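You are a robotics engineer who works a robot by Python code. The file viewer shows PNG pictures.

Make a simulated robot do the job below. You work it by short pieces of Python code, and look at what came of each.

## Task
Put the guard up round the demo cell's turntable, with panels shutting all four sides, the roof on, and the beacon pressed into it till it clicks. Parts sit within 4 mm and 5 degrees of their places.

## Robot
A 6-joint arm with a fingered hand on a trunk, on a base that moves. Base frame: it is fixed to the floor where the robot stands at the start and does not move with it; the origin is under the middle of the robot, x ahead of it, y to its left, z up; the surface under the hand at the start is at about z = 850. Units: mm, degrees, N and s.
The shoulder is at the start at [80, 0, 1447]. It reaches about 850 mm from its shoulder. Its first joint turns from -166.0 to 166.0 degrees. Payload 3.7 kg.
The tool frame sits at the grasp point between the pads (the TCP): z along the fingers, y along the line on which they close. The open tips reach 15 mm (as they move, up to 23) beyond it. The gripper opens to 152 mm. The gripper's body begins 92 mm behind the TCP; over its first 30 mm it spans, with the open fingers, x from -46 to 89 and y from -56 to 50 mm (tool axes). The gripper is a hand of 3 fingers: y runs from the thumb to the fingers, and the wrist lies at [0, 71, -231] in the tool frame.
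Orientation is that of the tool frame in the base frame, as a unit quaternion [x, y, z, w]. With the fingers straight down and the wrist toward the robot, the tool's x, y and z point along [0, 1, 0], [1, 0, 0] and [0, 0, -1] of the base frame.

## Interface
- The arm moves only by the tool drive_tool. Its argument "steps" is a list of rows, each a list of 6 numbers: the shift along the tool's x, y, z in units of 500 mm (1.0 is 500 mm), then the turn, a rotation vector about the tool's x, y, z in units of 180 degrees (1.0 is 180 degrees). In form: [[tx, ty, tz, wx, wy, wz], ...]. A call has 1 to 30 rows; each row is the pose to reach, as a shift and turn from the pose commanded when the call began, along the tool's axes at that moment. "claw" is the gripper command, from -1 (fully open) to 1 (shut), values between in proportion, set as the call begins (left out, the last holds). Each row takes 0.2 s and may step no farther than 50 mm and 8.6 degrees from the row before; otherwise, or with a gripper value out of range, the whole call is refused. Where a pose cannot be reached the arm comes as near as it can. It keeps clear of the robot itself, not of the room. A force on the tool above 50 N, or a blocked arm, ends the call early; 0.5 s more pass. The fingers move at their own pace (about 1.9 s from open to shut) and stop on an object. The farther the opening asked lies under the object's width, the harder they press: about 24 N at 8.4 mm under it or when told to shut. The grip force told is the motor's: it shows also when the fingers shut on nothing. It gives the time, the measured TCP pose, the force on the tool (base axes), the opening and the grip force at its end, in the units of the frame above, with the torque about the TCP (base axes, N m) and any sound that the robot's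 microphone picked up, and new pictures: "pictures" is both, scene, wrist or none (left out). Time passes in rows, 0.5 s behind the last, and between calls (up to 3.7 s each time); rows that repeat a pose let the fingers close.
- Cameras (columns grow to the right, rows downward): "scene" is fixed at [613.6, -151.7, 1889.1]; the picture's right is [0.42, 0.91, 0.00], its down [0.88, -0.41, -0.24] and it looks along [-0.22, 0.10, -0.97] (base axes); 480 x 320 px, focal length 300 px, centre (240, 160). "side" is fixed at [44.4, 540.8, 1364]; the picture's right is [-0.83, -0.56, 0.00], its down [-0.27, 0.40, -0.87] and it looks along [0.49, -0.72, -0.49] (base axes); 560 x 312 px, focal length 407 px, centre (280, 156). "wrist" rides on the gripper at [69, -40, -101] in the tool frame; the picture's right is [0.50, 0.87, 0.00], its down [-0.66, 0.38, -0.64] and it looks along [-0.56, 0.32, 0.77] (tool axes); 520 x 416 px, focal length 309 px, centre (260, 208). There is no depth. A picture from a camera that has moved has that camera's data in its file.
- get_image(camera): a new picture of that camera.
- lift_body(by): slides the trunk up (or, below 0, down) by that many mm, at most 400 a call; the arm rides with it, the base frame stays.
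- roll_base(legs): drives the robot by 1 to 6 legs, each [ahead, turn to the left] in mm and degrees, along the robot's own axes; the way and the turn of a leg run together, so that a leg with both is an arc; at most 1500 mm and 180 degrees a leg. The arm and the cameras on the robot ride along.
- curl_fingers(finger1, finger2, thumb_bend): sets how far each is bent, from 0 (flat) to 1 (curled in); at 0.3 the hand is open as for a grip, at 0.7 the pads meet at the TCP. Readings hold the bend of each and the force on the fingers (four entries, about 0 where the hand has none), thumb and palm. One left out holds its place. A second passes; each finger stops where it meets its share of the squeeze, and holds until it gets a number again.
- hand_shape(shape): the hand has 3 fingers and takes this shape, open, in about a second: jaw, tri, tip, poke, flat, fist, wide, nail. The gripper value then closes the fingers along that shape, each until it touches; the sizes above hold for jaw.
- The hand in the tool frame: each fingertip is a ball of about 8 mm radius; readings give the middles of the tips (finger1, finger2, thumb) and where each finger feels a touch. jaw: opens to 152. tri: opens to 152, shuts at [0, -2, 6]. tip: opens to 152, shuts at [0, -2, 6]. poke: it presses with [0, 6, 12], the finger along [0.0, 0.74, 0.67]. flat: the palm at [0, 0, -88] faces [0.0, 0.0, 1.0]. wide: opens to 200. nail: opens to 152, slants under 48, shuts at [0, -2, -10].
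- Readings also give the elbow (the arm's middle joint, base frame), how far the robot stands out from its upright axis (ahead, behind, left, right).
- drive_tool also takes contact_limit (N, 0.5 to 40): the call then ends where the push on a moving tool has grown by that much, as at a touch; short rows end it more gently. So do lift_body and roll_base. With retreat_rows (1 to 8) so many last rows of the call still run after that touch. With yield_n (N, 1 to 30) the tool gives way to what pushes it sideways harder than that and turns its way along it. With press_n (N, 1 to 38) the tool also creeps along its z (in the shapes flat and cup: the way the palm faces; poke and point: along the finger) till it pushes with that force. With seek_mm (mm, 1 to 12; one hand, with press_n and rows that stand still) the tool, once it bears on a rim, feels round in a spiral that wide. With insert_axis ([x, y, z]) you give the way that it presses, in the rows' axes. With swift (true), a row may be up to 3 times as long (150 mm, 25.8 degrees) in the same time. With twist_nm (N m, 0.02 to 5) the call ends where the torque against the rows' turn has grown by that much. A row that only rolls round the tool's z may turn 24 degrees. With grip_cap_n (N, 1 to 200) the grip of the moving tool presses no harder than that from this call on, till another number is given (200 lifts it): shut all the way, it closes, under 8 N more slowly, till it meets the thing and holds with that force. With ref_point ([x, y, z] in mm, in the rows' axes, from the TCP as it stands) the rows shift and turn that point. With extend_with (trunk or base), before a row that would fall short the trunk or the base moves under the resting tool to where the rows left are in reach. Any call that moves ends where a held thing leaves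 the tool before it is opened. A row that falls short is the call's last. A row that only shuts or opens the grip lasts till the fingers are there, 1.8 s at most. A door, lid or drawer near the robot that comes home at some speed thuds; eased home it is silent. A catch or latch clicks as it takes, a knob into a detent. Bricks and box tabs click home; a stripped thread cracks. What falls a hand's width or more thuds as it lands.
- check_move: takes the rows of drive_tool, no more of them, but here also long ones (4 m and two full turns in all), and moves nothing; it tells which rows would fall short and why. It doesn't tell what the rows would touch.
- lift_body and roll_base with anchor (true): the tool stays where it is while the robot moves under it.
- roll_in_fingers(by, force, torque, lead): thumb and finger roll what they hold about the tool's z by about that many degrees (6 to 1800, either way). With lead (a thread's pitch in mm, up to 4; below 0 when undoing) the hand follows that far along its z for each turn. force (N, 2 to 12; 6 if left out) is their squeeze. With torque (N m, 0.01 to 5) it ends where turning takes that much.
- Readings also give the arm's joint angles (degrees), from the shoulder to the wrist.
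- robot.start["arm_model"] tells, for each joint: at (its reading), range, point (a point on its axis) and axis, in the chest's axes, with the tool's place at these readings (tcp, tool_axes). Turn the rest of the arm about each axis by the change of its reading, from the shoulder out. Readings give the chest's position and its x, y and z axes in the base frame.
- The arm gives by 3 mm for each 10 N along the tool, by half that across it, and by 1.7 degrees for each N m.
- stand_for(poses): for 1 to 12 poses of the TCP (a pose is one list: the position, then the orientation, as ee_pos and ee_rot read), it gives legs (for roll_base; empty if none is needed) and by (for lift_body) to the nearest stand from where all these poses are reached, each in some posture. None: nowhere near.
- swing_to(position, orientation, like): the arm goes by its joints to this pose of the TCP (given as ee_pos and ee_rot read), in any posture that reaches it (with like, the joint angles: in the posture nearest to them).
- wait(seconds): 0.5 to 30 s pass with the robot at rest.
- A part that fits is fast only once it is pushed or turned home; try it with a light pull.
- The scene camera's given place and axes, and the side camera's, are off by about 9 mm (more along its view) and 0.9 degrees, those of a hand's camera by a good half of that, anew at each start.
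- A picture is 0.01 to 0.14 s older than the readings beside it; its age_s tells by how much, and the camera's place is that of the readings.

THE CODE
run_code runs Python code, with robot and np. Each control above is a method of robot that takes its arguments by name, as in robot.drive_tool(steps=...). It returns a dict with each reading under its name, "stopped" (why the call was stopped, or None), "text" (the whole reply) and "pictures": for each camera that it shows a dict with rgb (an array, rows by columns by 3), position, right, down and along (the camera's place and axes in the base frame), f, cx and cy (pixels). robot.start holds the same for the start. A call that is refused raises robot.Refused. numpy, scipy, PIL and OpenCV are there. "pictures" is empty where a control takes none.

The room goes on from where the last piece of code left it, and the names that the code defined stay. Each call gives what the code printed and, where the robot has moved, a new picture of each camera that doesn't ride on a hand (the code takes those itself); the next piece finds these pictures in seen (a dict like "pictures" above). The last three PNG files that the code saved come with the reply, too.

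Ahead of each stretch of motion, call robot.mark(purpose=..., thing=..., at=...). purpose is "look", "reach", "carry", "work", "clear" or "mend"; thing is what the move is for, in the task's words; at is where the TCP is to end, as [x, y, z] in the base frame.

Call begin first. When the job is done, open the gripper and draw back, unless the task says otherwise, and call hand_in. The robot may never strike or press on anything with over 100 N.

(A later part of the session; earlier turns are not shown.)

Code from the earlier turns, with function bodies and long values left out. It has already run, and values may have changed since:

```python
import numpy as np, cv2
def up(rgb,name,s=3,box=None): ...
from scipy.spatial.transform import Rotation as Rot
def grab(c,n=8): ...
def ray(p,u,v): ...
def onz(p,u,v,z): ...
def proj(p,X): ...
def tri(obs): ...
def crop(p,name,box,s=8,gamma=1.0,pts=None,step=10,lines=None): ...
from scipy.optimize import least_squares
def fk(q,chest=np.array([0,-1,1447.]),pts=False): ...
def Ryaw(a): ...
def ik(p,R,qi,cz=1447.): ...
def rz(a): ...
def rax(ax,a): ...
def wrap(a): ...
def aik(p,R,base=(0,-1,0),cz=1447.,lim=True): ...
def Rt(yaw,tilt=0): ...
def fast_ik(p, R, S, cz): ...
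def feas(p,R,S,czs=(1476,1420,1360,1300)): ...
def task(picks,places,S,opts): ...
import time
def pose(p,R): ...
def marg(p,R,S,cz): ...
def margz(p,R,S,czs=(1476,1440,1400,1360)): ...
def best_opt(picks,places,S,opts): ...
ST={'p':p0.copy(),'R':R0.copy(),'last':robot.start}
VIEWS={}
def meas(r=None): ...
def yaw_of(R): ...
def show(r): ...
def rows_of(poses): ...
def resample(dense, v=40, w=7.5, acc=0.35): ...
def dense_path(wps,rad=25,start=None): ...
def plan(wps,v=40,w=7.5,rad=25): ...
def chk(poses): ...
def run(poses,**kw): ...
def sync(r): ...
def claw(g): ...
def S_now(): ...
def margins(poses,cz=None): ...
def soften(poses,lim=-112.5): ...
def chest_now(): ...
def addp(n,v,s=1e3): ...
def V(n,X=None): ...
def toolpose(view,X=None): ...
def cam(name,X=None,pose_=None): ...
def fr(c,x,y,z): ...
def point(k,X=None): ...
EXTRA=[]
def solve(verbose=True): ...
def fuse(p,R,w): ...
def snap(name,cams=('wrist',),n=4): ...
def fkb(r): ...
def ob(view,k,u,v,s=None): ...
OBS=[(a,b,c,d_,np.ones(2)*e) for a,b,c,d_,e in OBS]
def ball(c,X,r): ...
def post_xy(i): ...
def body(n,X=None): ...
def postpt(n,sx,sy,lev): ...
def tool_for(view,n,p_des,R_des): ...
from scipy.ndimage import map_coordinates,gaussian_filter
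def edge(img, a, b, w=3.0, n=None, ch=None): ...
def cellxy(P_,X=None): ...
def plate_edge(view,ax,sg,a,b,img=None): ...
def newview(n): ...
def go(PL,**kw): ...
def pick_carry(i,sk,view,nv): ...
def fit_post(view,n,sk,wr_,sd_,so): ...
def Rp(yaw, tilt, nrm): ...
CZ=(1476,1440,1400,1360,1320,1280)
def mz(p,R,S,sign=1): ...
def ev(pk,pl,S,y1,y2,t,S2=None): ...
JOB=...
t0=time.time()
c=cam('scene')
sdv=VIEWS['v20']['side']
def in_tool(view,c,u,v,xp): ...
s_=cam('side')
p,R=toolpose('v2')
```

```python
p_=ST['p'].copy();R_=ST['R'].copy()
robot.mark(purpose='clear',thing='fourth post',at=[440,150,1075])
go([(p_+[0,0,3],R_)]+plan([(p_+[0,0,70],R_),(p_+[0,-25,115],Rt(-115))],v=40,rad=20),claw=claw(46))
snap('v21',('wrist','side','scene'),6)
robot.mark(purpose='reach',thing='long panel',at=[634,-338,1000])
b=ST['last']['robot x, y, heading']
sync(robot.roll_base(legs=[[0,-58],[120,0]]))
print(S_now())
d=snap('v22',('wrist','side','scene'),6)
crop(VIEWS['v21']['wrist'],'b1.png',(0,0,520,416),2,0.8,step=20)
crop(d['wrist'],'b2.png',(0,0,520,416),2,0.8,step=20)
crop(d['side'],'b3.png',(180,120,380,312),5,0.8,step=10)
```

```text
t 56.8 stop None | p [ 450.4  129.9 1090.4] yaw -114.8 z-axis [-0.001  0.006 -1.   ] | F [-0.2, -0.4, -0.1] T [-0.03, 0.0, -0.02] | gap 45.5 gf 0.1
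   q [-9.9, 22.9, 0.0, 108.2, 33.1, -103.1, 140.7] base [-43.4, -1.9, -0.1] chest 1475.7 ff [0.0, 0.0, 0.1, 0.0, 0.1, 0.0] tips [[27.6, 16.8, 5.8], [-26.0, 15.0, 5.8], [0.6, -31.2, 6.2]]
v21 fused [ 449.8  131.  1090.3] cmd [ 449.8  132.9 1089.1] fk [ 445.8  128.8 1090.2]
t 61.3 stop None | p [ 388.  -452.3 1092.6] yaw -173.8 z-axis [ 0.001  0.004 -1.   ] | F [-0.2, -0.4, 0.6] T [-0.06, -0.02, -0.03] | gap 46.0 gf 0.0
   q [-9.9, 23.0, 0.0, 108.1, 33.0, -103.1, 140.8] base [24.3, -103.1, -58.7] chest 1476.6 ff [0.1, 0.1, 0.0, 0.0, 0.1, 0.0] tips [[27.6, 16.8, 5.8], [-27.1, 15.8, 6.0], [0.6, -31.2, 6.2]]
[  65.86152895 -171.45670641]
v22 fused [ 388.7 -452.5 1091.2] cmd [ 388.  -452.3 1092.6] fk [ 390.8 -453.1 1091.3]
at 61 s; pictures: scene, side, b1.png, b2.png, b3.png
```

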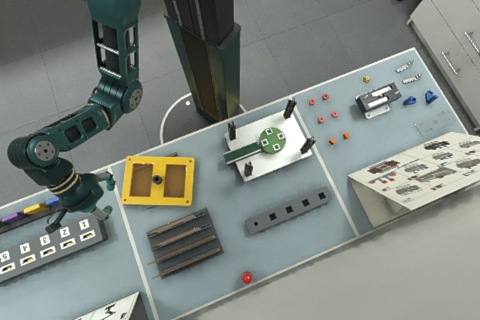

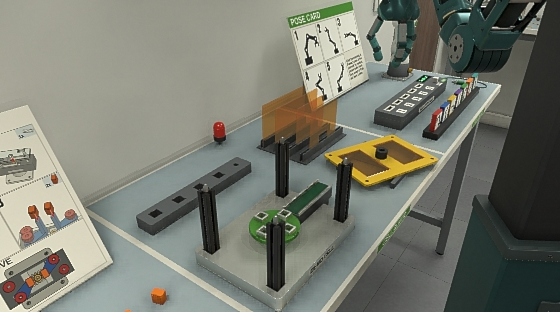

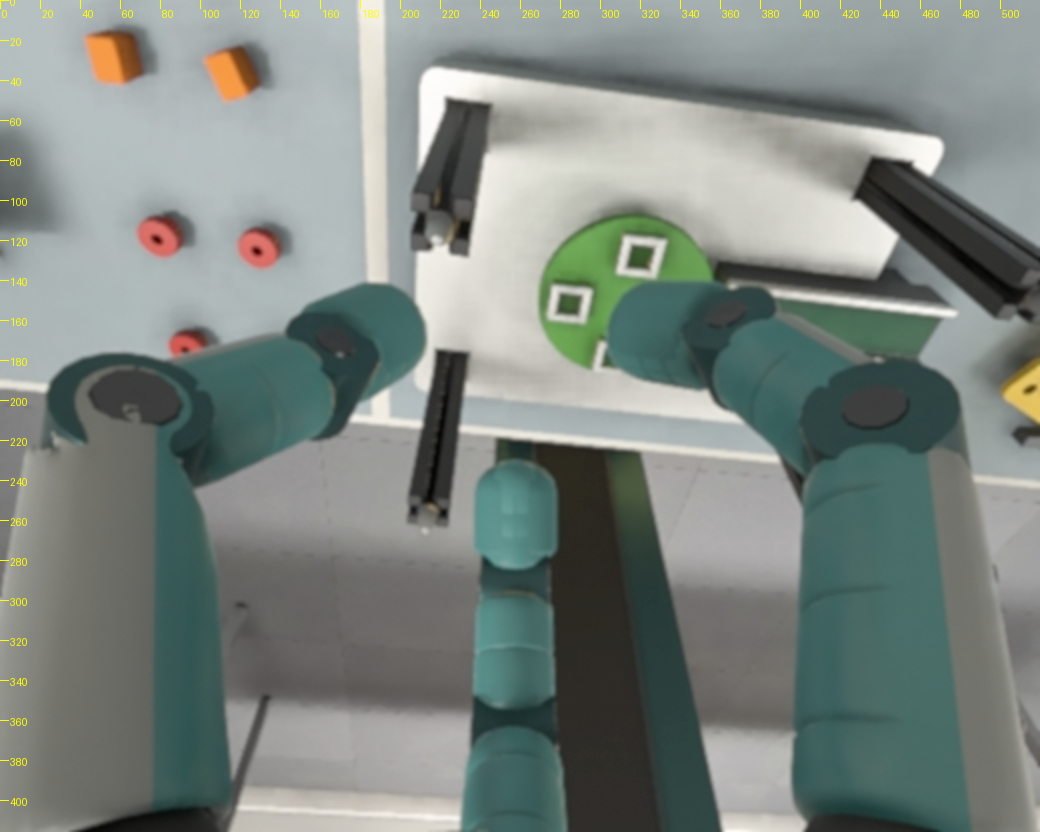

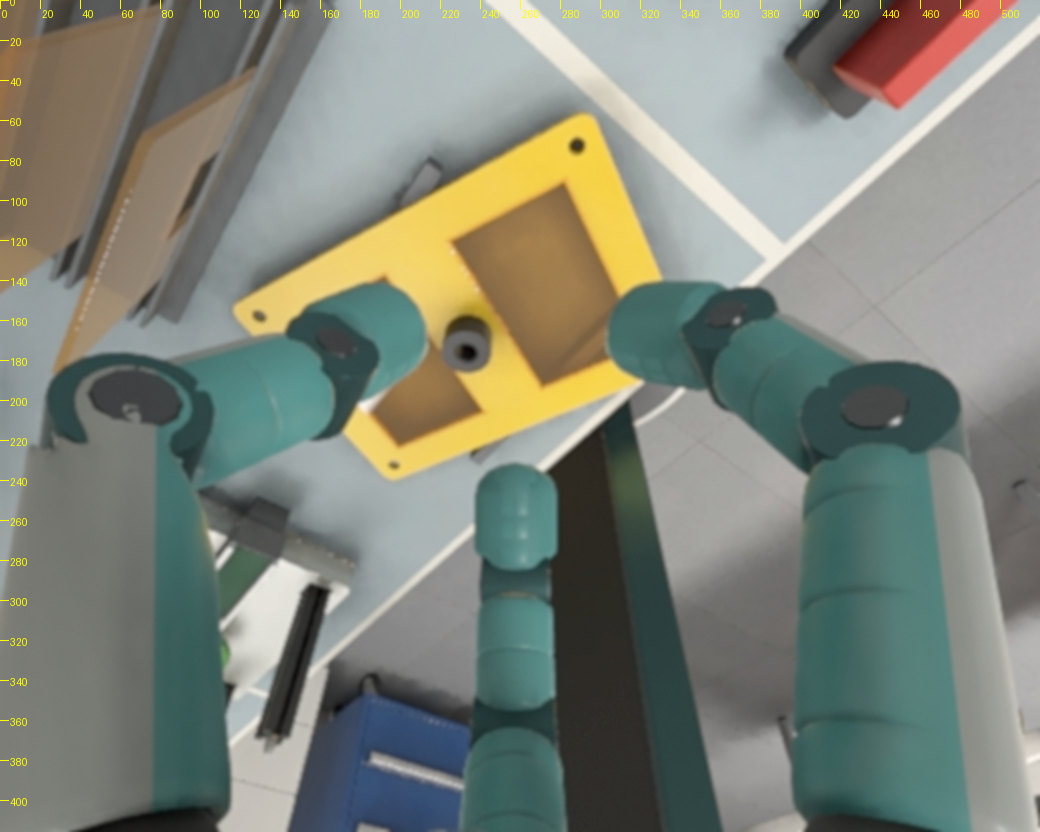

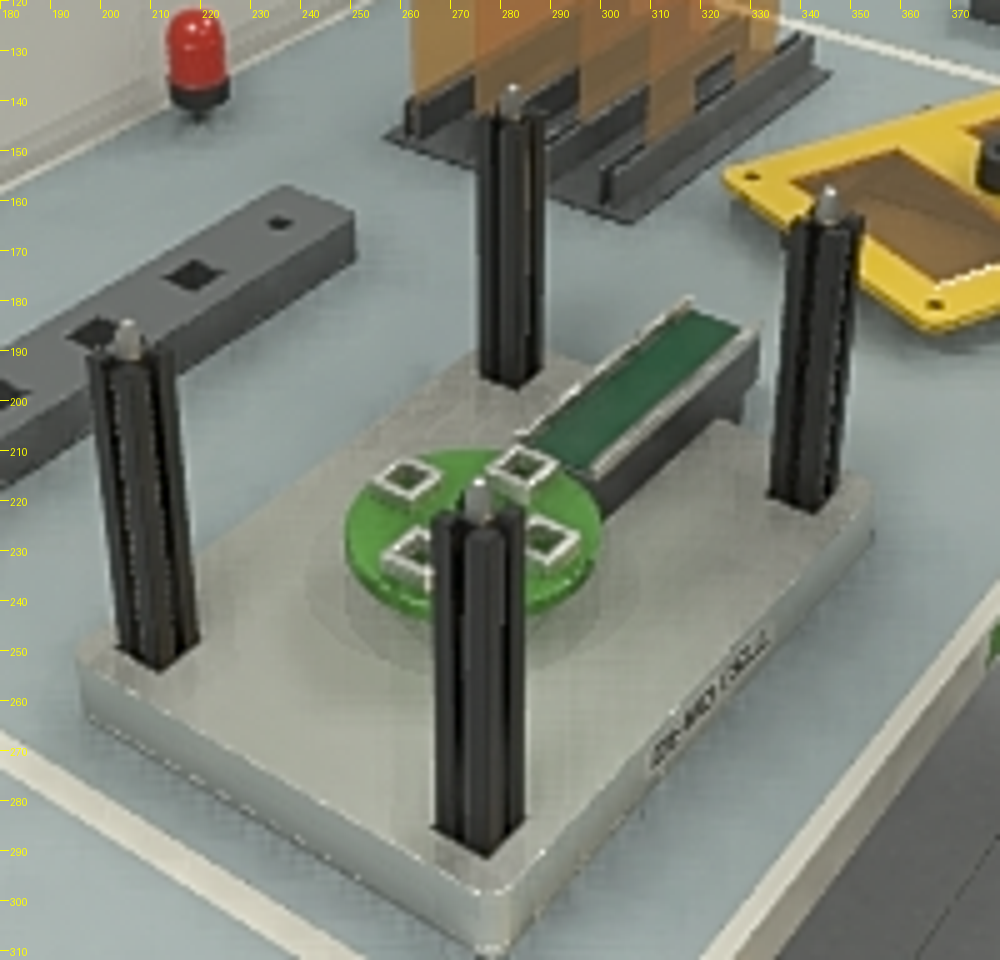

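```python
newview('v22');newview('v21');c=cam('v22')
print([(k,proj(c,point(k)).round(1)) for k in ['r4','r3','r2','col']])
def blob(img,u,v,r=6,dark=True):
    G=img['rgb'].astype(float).mean(2)
    for it in range(3):
        ys,xs=np.mgrid[int(v-r-2):int(v+r+3),int(u-r-2):int(u+r+3)];g=G[ys,xs];m=np.hypot(xs+.5-u,ys+.5-v)<r
        if not dark:g=-g
        th=(np.percentile(g[m],85)+g[m].min())/2;w=np.clip(th-g,0,None)*m;w=np.minimum(w,w.max()*.5)
        u,v=((xs+.5)*w).sum()/w.sum(),((ys+.5)*w).sum()/w.sum()
    return round(u,1),round(v,1)
for k,u,v,r in [('r4',288.5,73,8),('r3',129.5,158,6),('r2',197,232.5,5)]:
    uv=blob(VIEWS['v22']['wrist'],u,v,r);print(k,uv);ob('v22',k,*uv)
ob('v22','col',233.6,176,0.8)
solve(['he','cell','d_v22','P_r1','P_r2','P_r3','P_r4','P_col'])
S=S_now()
for pk in [(637,-338),(594,-338)]:
    print([(cz,None if fast_ik(pk+(959,),Rt(-121.6),S,cz) is None else fast_ik(pk+(959,),Rt(-121.6),S,cz)[0].round().tolist()[3:]) for cz in range(1420,1280,-20)])
for pl in [(453,52),(313,56)]:
    print([fast_ik(pl+(z,),Rt(-121.6),S,1476)[0].round().tolist() for z in (1112,985)])
```

```text
[('r4', array([290.9,  68.4])), ('r3', array([131.2, 155.7])), ('r2', array([198.8, 230.4])), ('col', array([234.7, 174.3]))]
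r4 (np.float64(288.6), np.float64(73.0))
r3 (np.float64(129.7), np.float64(158.4))
r2 (np.float64(197.0), np.float64(232.8))
he [ 5.48 -2.31 -3.38  0.67  0.12 -0.34] +- [0.6  0.46 0.98 0.12 0.1  0.09]
cell [380.29  54.03  -1.56] +- [0.54 0.4  0.11]
P_r1 [ 236.24 -406.39  870.06] +- [1.03 1.31 1.27]
P_r2 [ 326.23 -215.68  870.08] +- [0.76 0.94 1.28]
P_r3 [ 452.45 -276.09  870.02] +- [0.62 0.83 1.27]
P_r4 [ 361.92 -465.57  870.07] +- [0.89 0.95 1.29]
P_col [ 344.18 -340.79  889.41] +- [0.86 1.01 1.44]
d_v22 [-0.04 -0.93 -0.49 -0.05 -0.    0.03] +- [0.78 0.88 0.87 0.1  0.1  0.09]
  res ('v2', ('sock', 'D', 1, 1)) [ 0.2 -1.4]
cost 71.43632444045171 175
[(1420, None), (1400, None), (1380, None), (1360, [24.0, 40.0, -82.0, 95.0]), (1340, [32.0, 40.0, -87.0, 99.0]), (1320, [37.0, 39.0, -91.0, 102.0]), (1300, [40.0, 40.0, -94.0, 104.0])]
[(1420, [43.0, 40.0, -86.0, 96.0]), (1400, [48.0, 40.0, -90.0, 99.0]), (1380, [52.0, 40.0, -93.0, 102.0]), (1360, [56.0, 40.0, -96.0, 104.0]), (1340, [59.0, 40.0, -99.0, 107.0]), (1320, [61.0, 41.0, -102.0, 109.0]), (1300, [63.0, 41.0, -104.0, 111.0])]
[[-25.0, 25.0, 0.0, 110.0, 21.0, -99.0, 157.0], [-25.0, 16.0, 0.0, 94.0, 21.0, -76.0, 148.0]]
[[-38.0, 10.0, 0.0, 136.0, 13.0, -107.0, 168.0], [-38.0, -3.0, 0.0, 119.0, 13.0, -78.0, 162.0]]
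at 61 s; pictures: none, as the robot has not moved
```

```python
ST['p'],ST['R']=toolpose('v22')
Rg=Rt(-121.6);g=np.array([634+3.5,-338.5,959])
robot.mark(purpose='reach',thing='long panel',at=g.tolist())
go(plan([(g+[0,0,156+42],Rg)],v=42,w=8),claw=claw(20))
pc,Rc=ST['p'].copy(),ST['R'].copy()
snap('v23')
sync(robot.lift_body(by=-156));ST['p'],ST['R']=pc-[0,0,156],Rc
d=snap('v24',('wrist','side'));newview('v23');newview('v24')
crop(VIEWS['v23']['wrist'],'b1.png',(0,0,520,416),2,0.8,step=20)
crop(d['wrist'],'b2.png',(0,0,520,416),2,0.8,step=20)
crop(d['side'],'b3.png',(245,45,355,165),9,0.8,step=10)
```

```text
t 63.6 stop None | p [ 636.3 -338.9 1158.9] yaw -121.8 z-axis [-0.006 -0.    -1.   ] | F [-0.6, -0.1, -0.2] T [0.0, -0.05, 0.03] | gap 20.4 gf 0.1
   q [-35.7, 63.5, 0.0, 41.7, 39.6, -96.4, 106.6] base [24.3, -103.0, -58.7] chest 1477.4 ff [0.0, 0.0, 0.0, 0.0, 0.0, 0.0] tips [[14.9, 10.0, 6.1], [-16.5, 9.4, 6.0], [0.1, -18.2, 5.5]]
v23 fused [ 636.8 -339.  1159.2] cmd [ 637.5 -338.5 1157. ] fk [ 638.2 -338.9 1160.5]
t 65.9 stop None | p [ 636.2 -339.4 1003.4] yaw -121.4 z-axis [-0.002 -0.001 -1.   ] | F [0.6, 0.3, -0.4] T [0.02, 0.0, 0.04] | gap 20.4 gf 0.0
   q [-35.6, 63.4, 0.0, 42.1, 39.8, -96.7, 106.3] base [24.3, -103.1, -58.7] chest 1320.8 ff [0.0, 0.0, 0.0, 0.0, 0.0, 0.0] tips [[14.9, 10.0, 6.1], [-16.5, 9.4, 6.0], [0.1, -18.2, 5.5]]
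v24 fused [ 636.7 -340.2 1003.2] cmd [ 637.5 -338.5 1001. ] fk [ 638.2 -339.5 1004.9]
at 66 s; pictures: scene, side, b1.png, b2.png, b3.png
```

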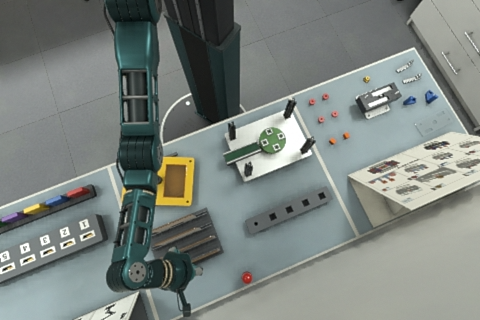

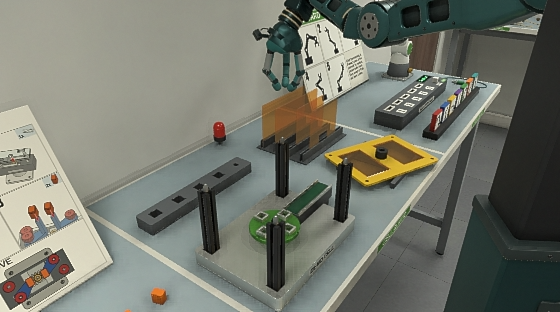

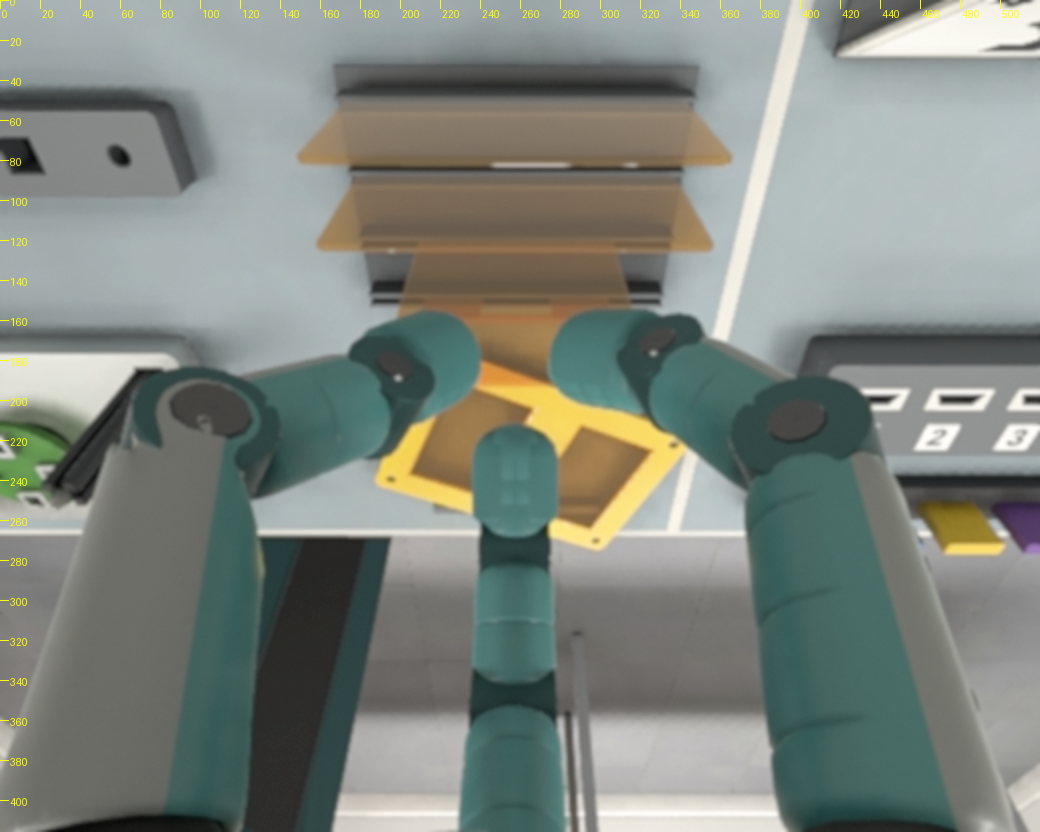

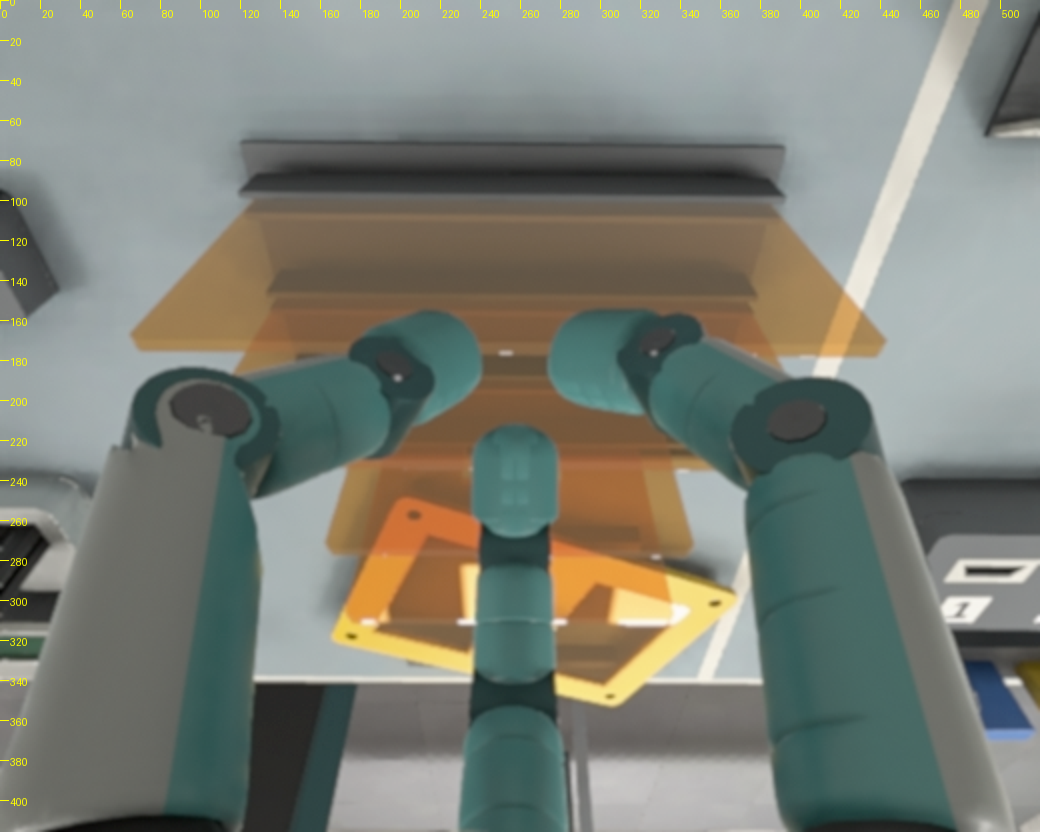

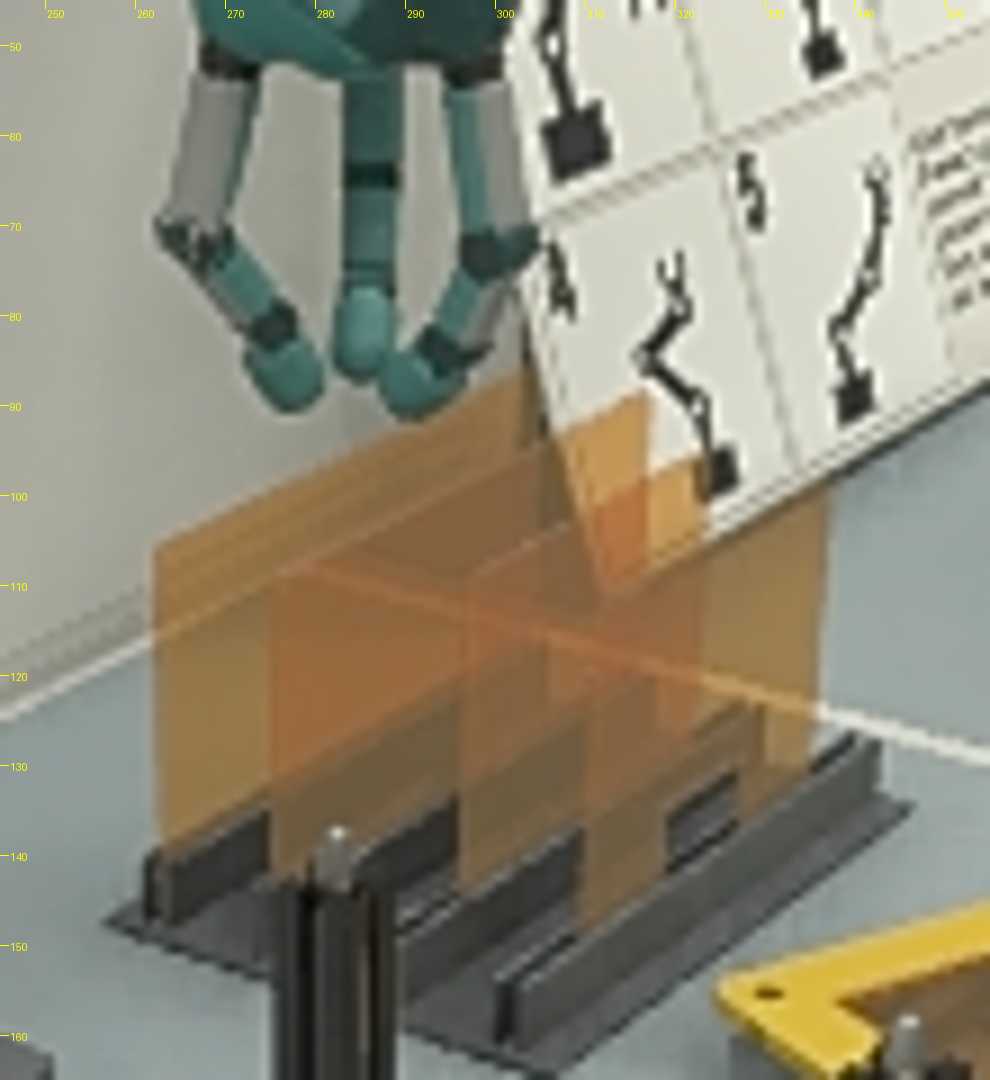

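```python
w3,w4=VIEWS['v23']['wrist'],VIEWS['v24']['wrist']
for vw,k,u,v,r in [('v23','r2',195.5,239.5,4),('v23','r1',298,270.3,3.5),('v23','r4',337,222.3,4),('v24','r3',207,257.5,5),('v24','r4',357.5,301.5,5),('v24','r2',175.7,318,4.5),('v24','r1',305,348.2,4)]:
    uv=blob(VIEWS[vw]['wrist'],u,v,r);print(vw,k,uv,proj(cam(vw),point(k)).round(1));ob(vw,k,*uv)
ob('v23','hole',59.7,77.8,.7);ob('v23','k2',167.3,32.8,.7);ob('v24','k2',120.5,70.8,.7)
addp('zpan',971,3)
CH=[1,0,-1]
def topedge(view,n,a,b,w=3):
    (u,v),g=edge(VIEWS[view]['wrist'],a,b,w,ch=CH);print(view,n,round(u,1),round(v,1),round(g,1))
    def f(X):
        P_=onz(cam(view,X),u,v,V('zpan',X)[0]);x0,ya=V(n,X)
        return ((rz(-ya)@(P_-[x0,-338,0]))[0]+1.5)/0.35
    EXTRA.append(f)
for n,x in [('pn4',634),('pn3',591),('pn2',549),('pn1',508)]: addp(n,[x,-1.7],np.array([10,.5]))
topedge('v23','pn4',(153,81.7),(170,81.7));topedge('v23','pn4',(345,82),(361,82))
topedge('v23','pn3',(163,124.5),(178,124.5));topedge('v23','pn3',(337,125),(352,125))
topedge('v24','pn4',(73,175.2),(105,175.5));topedge('v24','pn4',(415,178.2),(435,178.4))
topedge('v24','pn2',(168,277),(180,277));topedge('v24','pn2',(325,277.5),(342,277.6))
topedge('v24','pn3',(135,232.5),(165,233),4);topedge('v24','pn3',(350,235),(368,235),4)
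solve(['he','cell','d_v23','d_v24','zpan','pn4','pn3','pn2'])
c=cam('v24');z=V('zpan')[0]
print('ends 4',onz(c,65.3,170,z-3),onz(c,443,170.5,z-3),'ends 2',onz(c,163,272,z-3),onz(c,347,272,z-3),'p1',onz(c,330,312.5,z))
c=cam('v23');print('ends 3',onz(c,158.5,121,z-3),onz(c,356.5,121.5,z-3))
crop(w4,'b1.png',(50,90,290,330),4,0.9);crop(w4,'b2.png',(250,90,460,330),4,0.9)
```

```text
v23 r2 (np.float64(195.6), np.float64(239.9)) [195.9 239.3]
v23 r1 (np.float64(297.9), np.float64(270.4)) [299.1 269.7]
v23 r4 (np.float64(339.1), np.float64(219.7)) [337.6 222.2]
v24 r3 (np.float64(207.1), np.float64(257.6)) [206.4 258.9]
v24 r4 (np.float64(357.5), np.float64(301.9)) [357.5 302.6]
v24 r2 (np.float64(175.8), np.float64(318.1)) [175.3 319.1]
v24 r1 (np.float64(305.1), np.float64(348.1)) [305.8 348.6]
v23 pn4 161.5 82.2 25.6
v23 pn4 353.0 82.6 27.6
v23 pn3 170.5 125.5 26.1
v23 pn3 344.5 125.8 27.2
v24 pn4 89.0 175.6 27.2
v24 pn4 425.0 178.4 30.6
v24 pn2 174.0 277.5 18.6
v24 pn2 333.5 277.9 11.2
v24 pn3 150.0 234.7 0.5
v24 pn3 359.0 235.6 9.3
he [ 5.29 -2.31 -3.24  0.72  0.15 -0.34] +- [0.56 0.44 0.94 0.1  0.09 0.08]
cell [380.32  54.02  -1.56] +- [0.54 0.4  0.1 ]
d_v23 [-0.02 -0.21 -0.46 -0.03 -0.01  0.01] +- [0.68 0.72 0.79 0.09 0.09 0.08]
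d_v24 [-0.56  0.26  0.64  0.    0.02  0.01] +- [0.64 0.65 0.66 0.09 0.09 0.08]
zpan [972.54] +- [1.63]
pn4 [632.96  -1.62] +- [0.95 0.15]
pn3 [590.74  -1.52] +- [1.18 0.16]
pn2 [549.29  -1.4 ] +- [1.62 0.26]
  res ('v2', ('sock', 'D', 1, 1)) [ 0.1 -1.4]
  res ('v9', ('sock', 'C', -1, -1)) [0.5 1.3]
  res ('v23', 'r4') [-1.6  2.6]
cost 83.91889161761527 185
ends 4 [ 635.88216984 -238.71019855  969.53755429] [ 631.84609364 -437.37790707  969.53755429] ends 2 [ 551.53456325 -271.81801895  969.53755429] [ 549.14153207 -400.18949076  969.53755429] p1 [ 503.39325392 -393.53690597  972.53755429]
ends 3 [ 595.48694315 -237.77263929  969.53755429] [ 589.90370008 -435.33942778  969.53755429]
at 66 s; pictures: b1.png, b2.png
```

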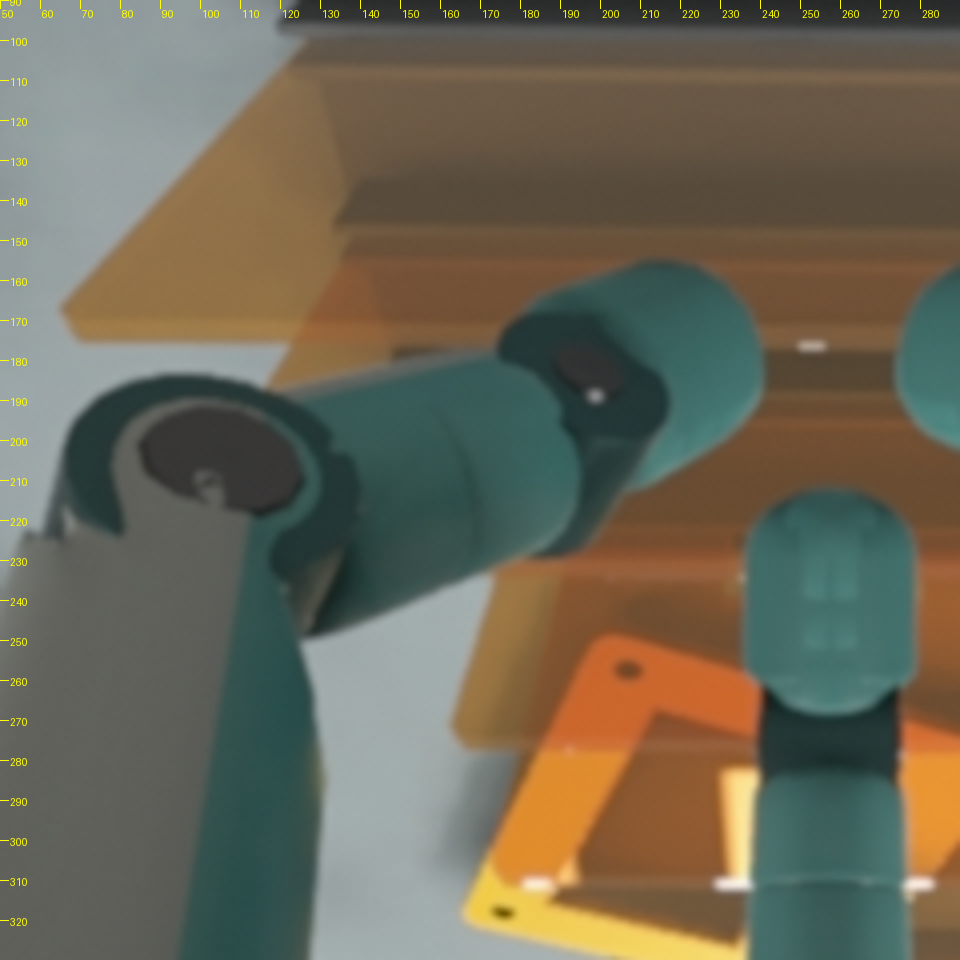

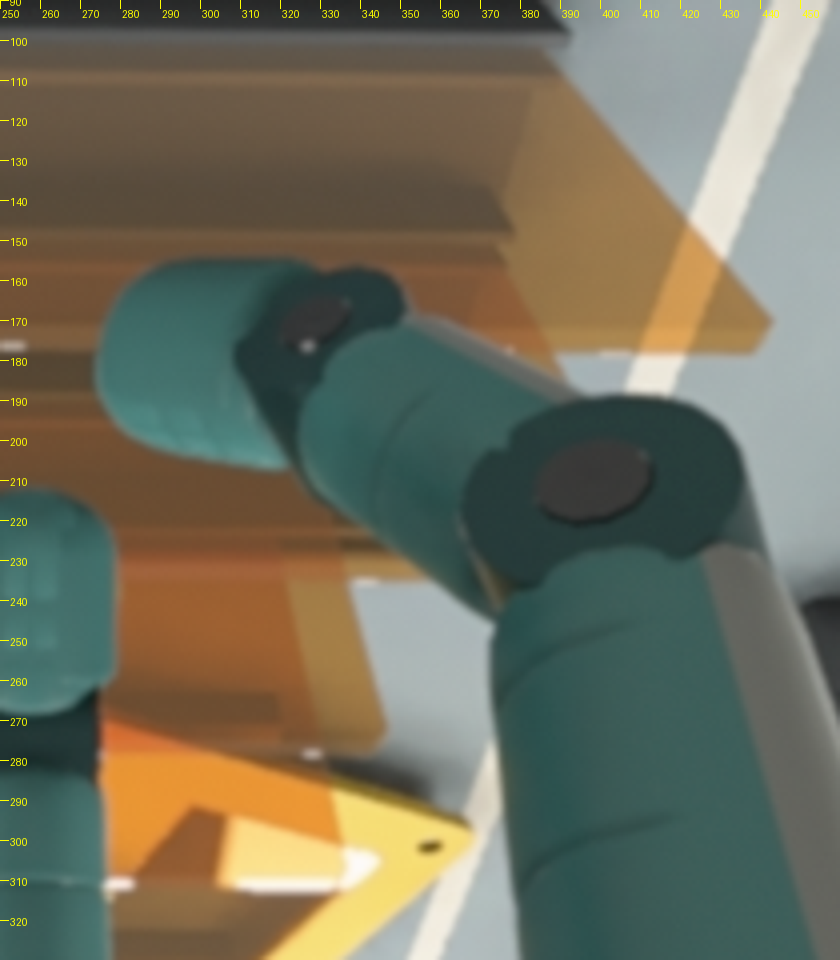

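```python
OBS=[o for o in OBS if not(o[0]=='v23' and o[1]=='r4')]
ST['p'],ST['R']=toolpose('v24')
Rg=Rt(-121.6);g=np.array([633+3.4,-338.1,960])
go(plan([(g+[0,0,30],Rg),(g,Rg)],v=16,rad=5))
d=snap('v25');crop(d['wrist'],'b1.png',(0,60,520,330),2,0.8,step=20)
if np.linalg.norm(ST['last']['ft_force'])<3:
    run([(g,Rg)]*3,claw=1,grip_cap_n=16)
    d=snap('v26');crop(d['wrist'],'b2.png',(0,60,520,330),2,0.8,step=20)
```

```text
t 67.2 stop None | p [ 636.2 -337.4  958.7] yaw -121.9 z-axis [ 0.005 -0.004 -1.   ] | F [1.2, -0.6, 0.2] T [0.01, 0.08, 0.03] | gap 20.3 gf 0.1
   q [-35.9, 60.7, 0.0, 38.4, 39.4, -91.0, 102.5] base [24.3, -103.1, -58.7] chest 1320.8 ff [0.0, 0.8, 0.0, 0.0, 0.1, 0.0] tips [[14.9, 10.0, 6.1], [-14.8, 8.7, 5.5], [0.1, -18.2, 5.5]]
   > touch: [-, [-41.5, 24.0, -13.6], -]
v25 fused [ 636.6 -337.1  959.1] cmd [ 636.4 -338.1  960. ] fk [ 638.  -336.2  960.7]
t 69.0 stop None | p [ 635.9 -337.1  956.6] yaw -121.9 z-axis [ 0.005 -0.004 -1.   ] | F [0.0, 0.9, 0.4] T [0.02, 0.04, 0.0] | gap 4.6 gf 15.9
   q [-35.9, 60.6, 0.0, 38.3, 39.3, -90.9, 102.3] base [24.3, -103.0, -58.7] chest 1320.8 ff [15.7, 16.0, 0.0, 0.0, 13.0, 0.0] tips [[6.1, 3.6, 5.6], [-9.2, 6.5, 5.7], [0.1, -6.7, 3.6]]
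   > mean force: [-0.12, -0.29, 0.18]
   > touch: [[2.2, 2.8, 4.5], [-6.0, 3.1, 6.3], [-1.0, -3.0, 5.2]]
v26 fused [ 636.5 -337.5  957.1] cmd [ 636.4 -338.1  960. ] fk [ 637.5 -336.4  959.1]
at 69 s; pictures: scene, side, b1.png, b2.png
```

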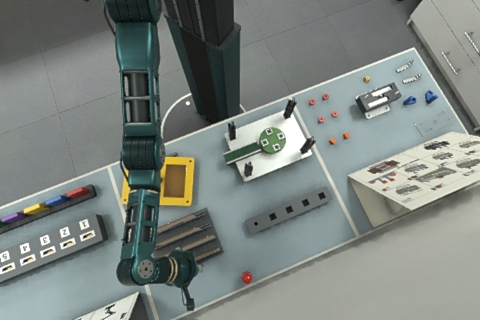

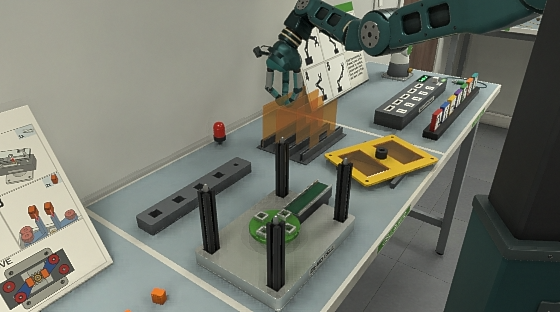

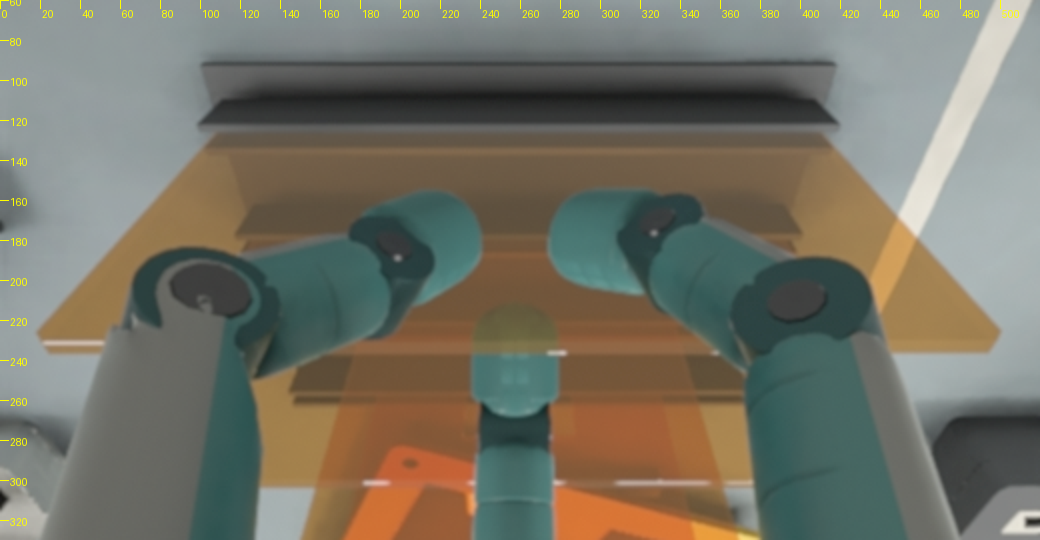

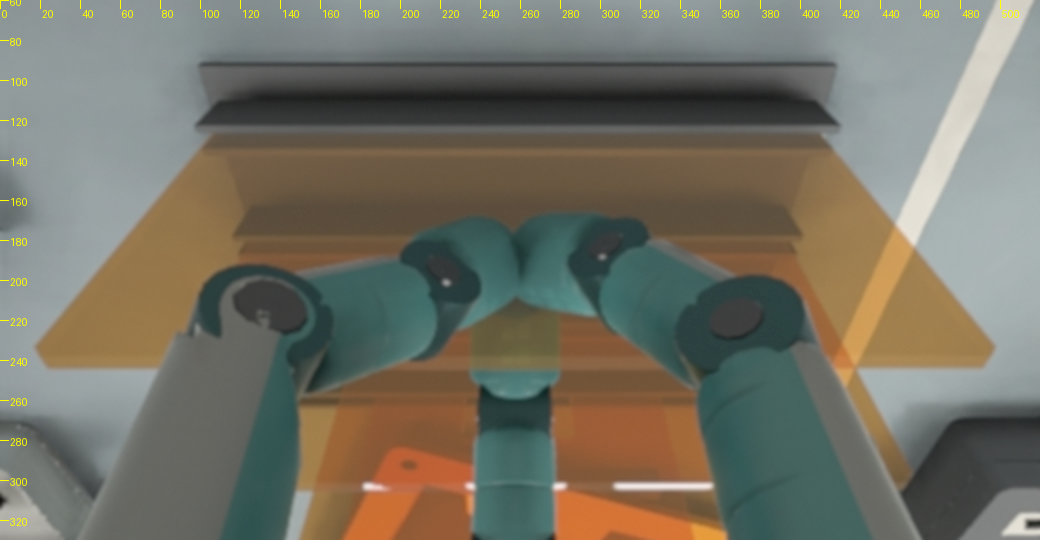

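```python
robot.mark(purpose='carry',thing='long panel',at=[453,52,984])
pc,Rc=ST['p'].copy(),ST['R'].copy()
sync(robot.lift_body(by=156));ST['p'],ST['R']=pc+[0,0,156],Rc
d=snap('v27',('wrist','side','scene'),6);newview('v27')
crop(d['wrist'],'b1.png',(0,0,520,300),2,0.8,step=20)
crop(d['side'],'b2.png',(245,0,355,165),6,0.8,step=10)
```

```text
t 71.4 stop None | p [ 636.1 -338.4 1113.3] yaw -121.9 z-axis [ 0.005 -0.004 -1.   ] | F [-0.5, -0.3, -0.6] T [0.01, 0.0, 0.02] | gap 4.6 gf 16.0
   q [-35.9, 60.6, 0.0, 38.0, 39.4, -90.7, 102.2] base [24.3, -103.0, -58.7] chest 1476.6 ff [16.2, 16.1, 0.0, 0.0, 0.1, 0.0] tips [[6.1, 3.6, 5.6], [-9.2, 6.5, 5.7], [0.1, -6.7, 3.6]]
   > touch: [[2.4, 3.3, 5.8], [-6.1, 3.1, 5.8], -]
v27 fused [ 636.1 -338.3 1113.4] cmd [ 636.4 -338.1 1116. ] fk [ 637.5 -335.9 1113.6]
at 71 s; pictures: scene, side, b1.png, b2.png
```

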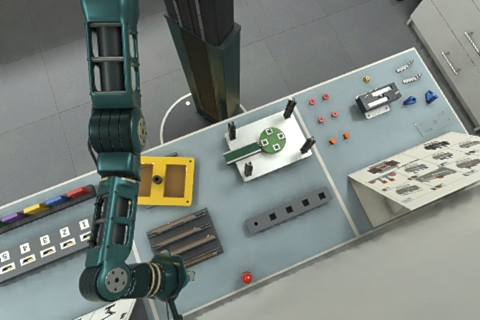

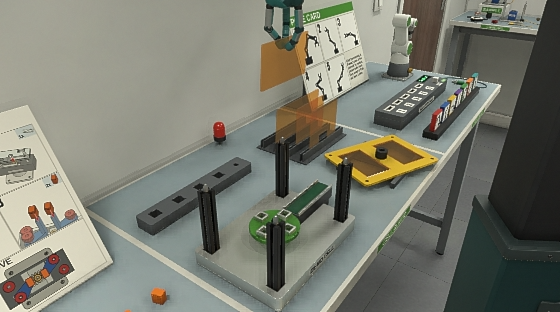

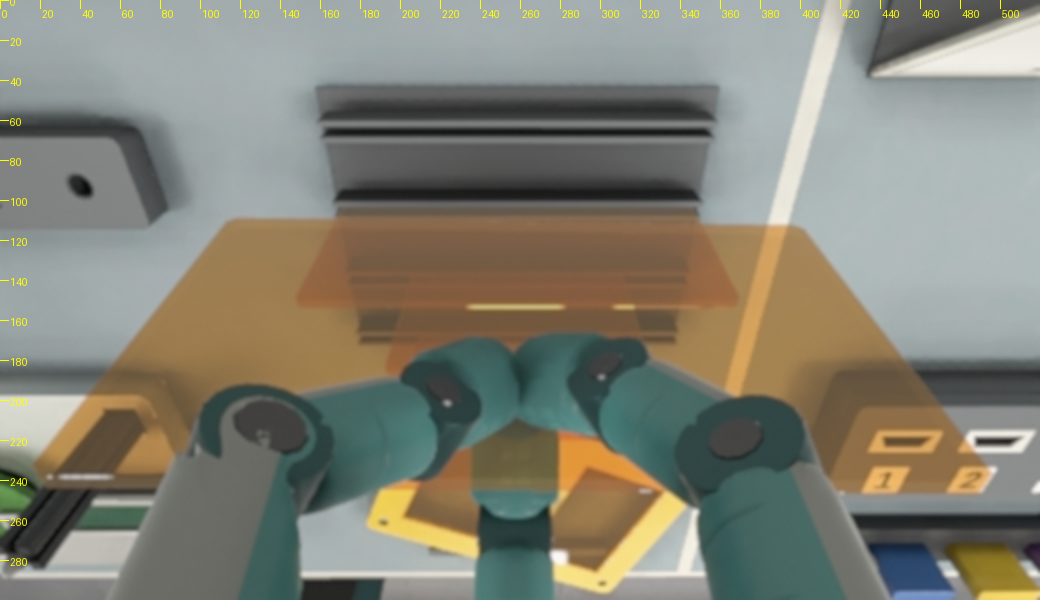

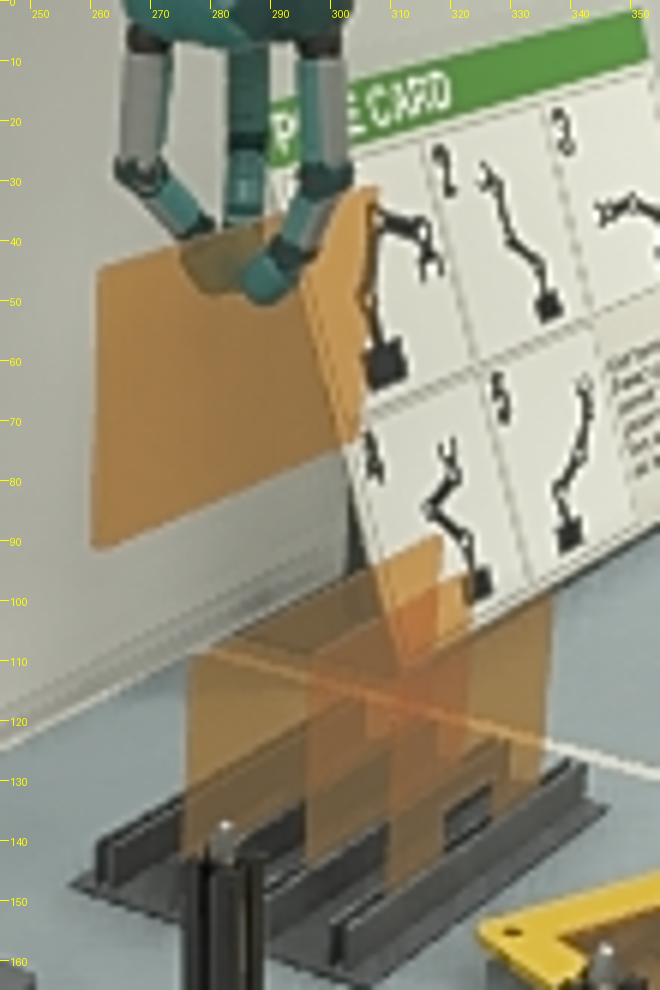

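```python
def pose6(x): return np.array(x[:3]),Rot.from_euler('ZYX',[x[5],x[4],x[3]],degrees=True).as_matrix()
def pan_edges(x,W,H,c):
    # silhouette edges of the plate (own axes: x normal, y along, z up; origin top middle); each with an inside point
    p,R=pose6(x);o=R.T@(c['position']-p);t=1.5*np.sign(o[0]);E=[]
    for nm,a,b,nrm,d0 in [('b',(-W/2+6,-H),(W/2-6,-H),(0,-1),H),('t',(-W/2+6,0),(W/2-6,0),(0,1),0),('l',(W/2,-6),(W/2,-H+6),(1,0),W/2),('r',(-W/2,-6),(-W/2,-H+6),(-1,0),W/2)]:
        xx=-t if o[1]*nrm[0]+o[2]*nrm[1]>d0 else t
        E.append((nm,p+R@[xx,a[0],a[1]],p+R@[xx,b[0],b[1]]))
    return E,p+R@[0,0,-H/2]
def find_edges(img,c,x,W,H,w=4,thr=6,step=10,skip=None):
    rgb=img['rgb'].astype(float);G=rgb[...,0]-rgb[...,2];E,ctr=pan_edges(x,W,H,c);ci=proj(c,ctr);out=[];h_,w_=G.shape
    for ei,(nm,A_,B_) in enumerate(E):
        a,b=proj(c,A_),proj(c,B_);Ln=np.linalg.norm(b-a);t=(b-a)/Ln;nn=np.array([-t[1],t[0]])
        if nn@(ci-a)<0: nn=-nn
        for s0 in np.arange(step/2,Ln,step):
            m=a+t*s0
            if not(4<m[0]<w_-4 and 4<m[1]<h_-4): continue
            if skip and skip(nm,s0/Ln): continue
            s=np.arange(-w-1,w+1.01,.2);Pp=m+np.linspace(-2.5,2.5,6)[:,None,None]*t+s[None,:,None]*nn
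            pr=map_coordinates(G,[Pp[...,1]-.5,Pp[...,0]-.5],order=1,mode='nearest').mean(0)
            g=np.gradient(gaussian_filter(pr,3))*5;i=5+g[5:-5].argmax()
            if g[i]>thr and 5<i<len(s)-6 and pr[-1]>10:
                dd=(g[i-1]-g[i+1])/(2*(g[i-1]-2*g[i]+g[i+1]));out.append((ei,m+(s[i]+dd*.2)*nn))
    return out
def fit_panel(view,x0,W,H=120.5,cams=('wrist','side'),freeWH=False,ws=(7,3,2),skip=None,name='b1.png'):
    x=np.r_[x0,W,H].astype(float);C={k:(cam(view) if k=='wrist' else cam(k)) for k in cams}
    for w in ws:
        F_={k:find_edges(VIEWS[view][k],C[k],x[:6],x[6],x[7],w if k=='wrist' else min(w,3),step=10 if k=='wrist' else 6,skip=skip) for k in cams}
        def f(y):
            r=[]
            for k in cams:
                E,_=pan_edges(y[:6],y[6],y[7],C[k]);L_=[(proj(C[k],a),proj(C[k],b)) for _,a,b in E]
                for ei,m in F_[k]:
                    a,b=L_[ei];t=(b-a)/np.linalg.norm(b-a);r.append((t[0]*(m-a)[1]-t[1]*(m-a)[0])/(0.4 if k=='wrist' else 0.8))
            return np.r_[r,(y[6:]-[W,H])/(3 if freeWH else .05),(y[:6]-x0)/[10,10,2.5,5,8,8]]
        s=least_squares(f,x,loss='soft_l1');x=s.x
    print('panel',x.round(2),{k:np.bincount([e for e,_ in v],minlength=4).tolist() for k,v in F_.items()},'rms',np.sqrt(np.mean(s.fun**2)).round(2))
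    E,_=pan_edges(x[:6],x[6],x[7],C['wrist'])
    if name: crop(VIEWS[view]['wrist'],name,(0,0,520,330),2,0.8,step=20,pts=[m for _,m in F_['wrist']])
    return x
x27=fit_panel('v27',[632,-338,1128.5,0,0,-2.5],198,freeWH=True)
print(toolpose('v27')[0])
```

```text
panel [ 6.31070e+02 -3.37780e+02  1.12952e+03 -1.00000e-01 -3.02000e+00
 -2.05000e+00  1.96610e+02  1.22590e+02] {'wrist': [27, 20, 15, 15], 'side': [7, 5, 7, 7]} rms 1.85
[ 636.05578177 -338.32852232 1113.41924254]
at 71 s; pictures: b1.png
```

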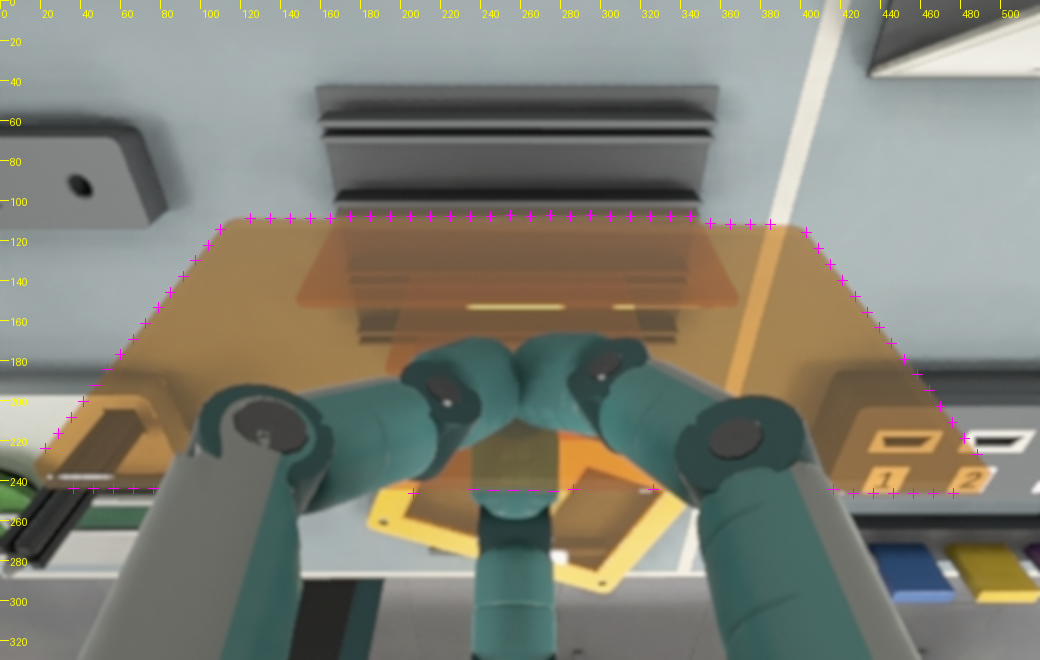

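```python
x27=fit_panel('v27',[631,-338,1129,0,-2,-2.5],197.5,121,freeWH=True,skip=lambda n,s:n=='b' and .15<s<.87,name=None)
def tool_for_x(view,x,p_des,R_des):
    pt,Rt_=toolpose(view);pb,Rb=pose6(x);dR=R_des@Rb.T
    return p_des+dR@(pt-pb),dR@Rt_
cel=V('cell');Rc_=rz(cel[2])
far=fr(cel,70,0,0)
tp,tR=tool_for_x('v27',x27,far+[0,0,1017+121],Rc_);print(tp,tR[:,2],yaw_of(tR))
print([(z,fast_ik(np.r_[tp[:2],z],tR,S_now(),1476)[0].round().tolist()) for z in (1125,985)])
```

```text
panel [ 6.30270e+02 -3.38560e+02  1.12878e+03  1.20000e-01 -2.98000e+00
 -2.42000e+00  1.98360e+02  1.20330e+02] {'wrist': [8, 20, 15, 15], 'side': [1, 7, 7, 6]} rms 0.97
[ 455.2641508    52.42622912 1122.35819341] [-0.04886504 -0.00400629 -0.99879736] -121.01648850496181
[(1125, [-24.0, 28.0, 0.0, 108.0, 23.0, -103.0, 158.0]), (985, [-24.0, 18.0, 0.0, 91.0, 23.0, -78.0, 148.0])]
at 71 s; pictures: none, as the robot has not moved
```

```python
ST['p'],ST['R']=toolpose('v27')
go(plan([(tp+[50,-40,10],tR),(tp,tR)],v=36,rad=50))
d=snap('v28',('wrist','side'),6);newview('v28')
x0=np.r_[far[:2],1138,0,0,cel[2]]
x28=fit_panel('v28',x0,198.2,120.3)
crop(d['wrist'],'b2.png',(70,70,170,170),9,0.7);crop(d['wrist'],'b3.png',(345,70,445,170),9,0.7)
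```

```text
t 74.7 stop None | p [ 454.4   54.  1124.5] yaw -121.0 z-axis [-0.046 -0.002 -0.999] | F [0.4, -0.1, -0.5] T [0.0, -0.02, 0.0] | gap 4.6 gf 15.6
   q [-83.0, 28.3, 0.0, 107.5, 23.0, -102.4, 157.9] base [24.3, -103.1, -58.7] chest 1476.6 ff [0.0, 15.4, 0.1, 0.1, 0.1, 0.0] tips [[6.1, 3.6, 5.6], [-9.2, 6.5, 5.7], [0.1, -6.7, 3.6]]
   > touch: [-, [-4.9, 2.8, 5.5], -]
v28 fused [ 455.4   53.8 1124.4] cmd [ 455.3   52.4 1122.4] fk [ 456.2   54.1 1123.9]
panel [ 4.50530e+02  5.36700e+01  1.13985e+03  1.30000e-01 -6.00000e-02
 -1.66000e+00  1.98220e+02  1.20300e+02] {'wrist': [27, 25, 14, 14], 'side': [13, 11, 11, 6]} rms 0.71
at 75 s; pictures: scene, side, b1.png, b2.png, b3.png
```

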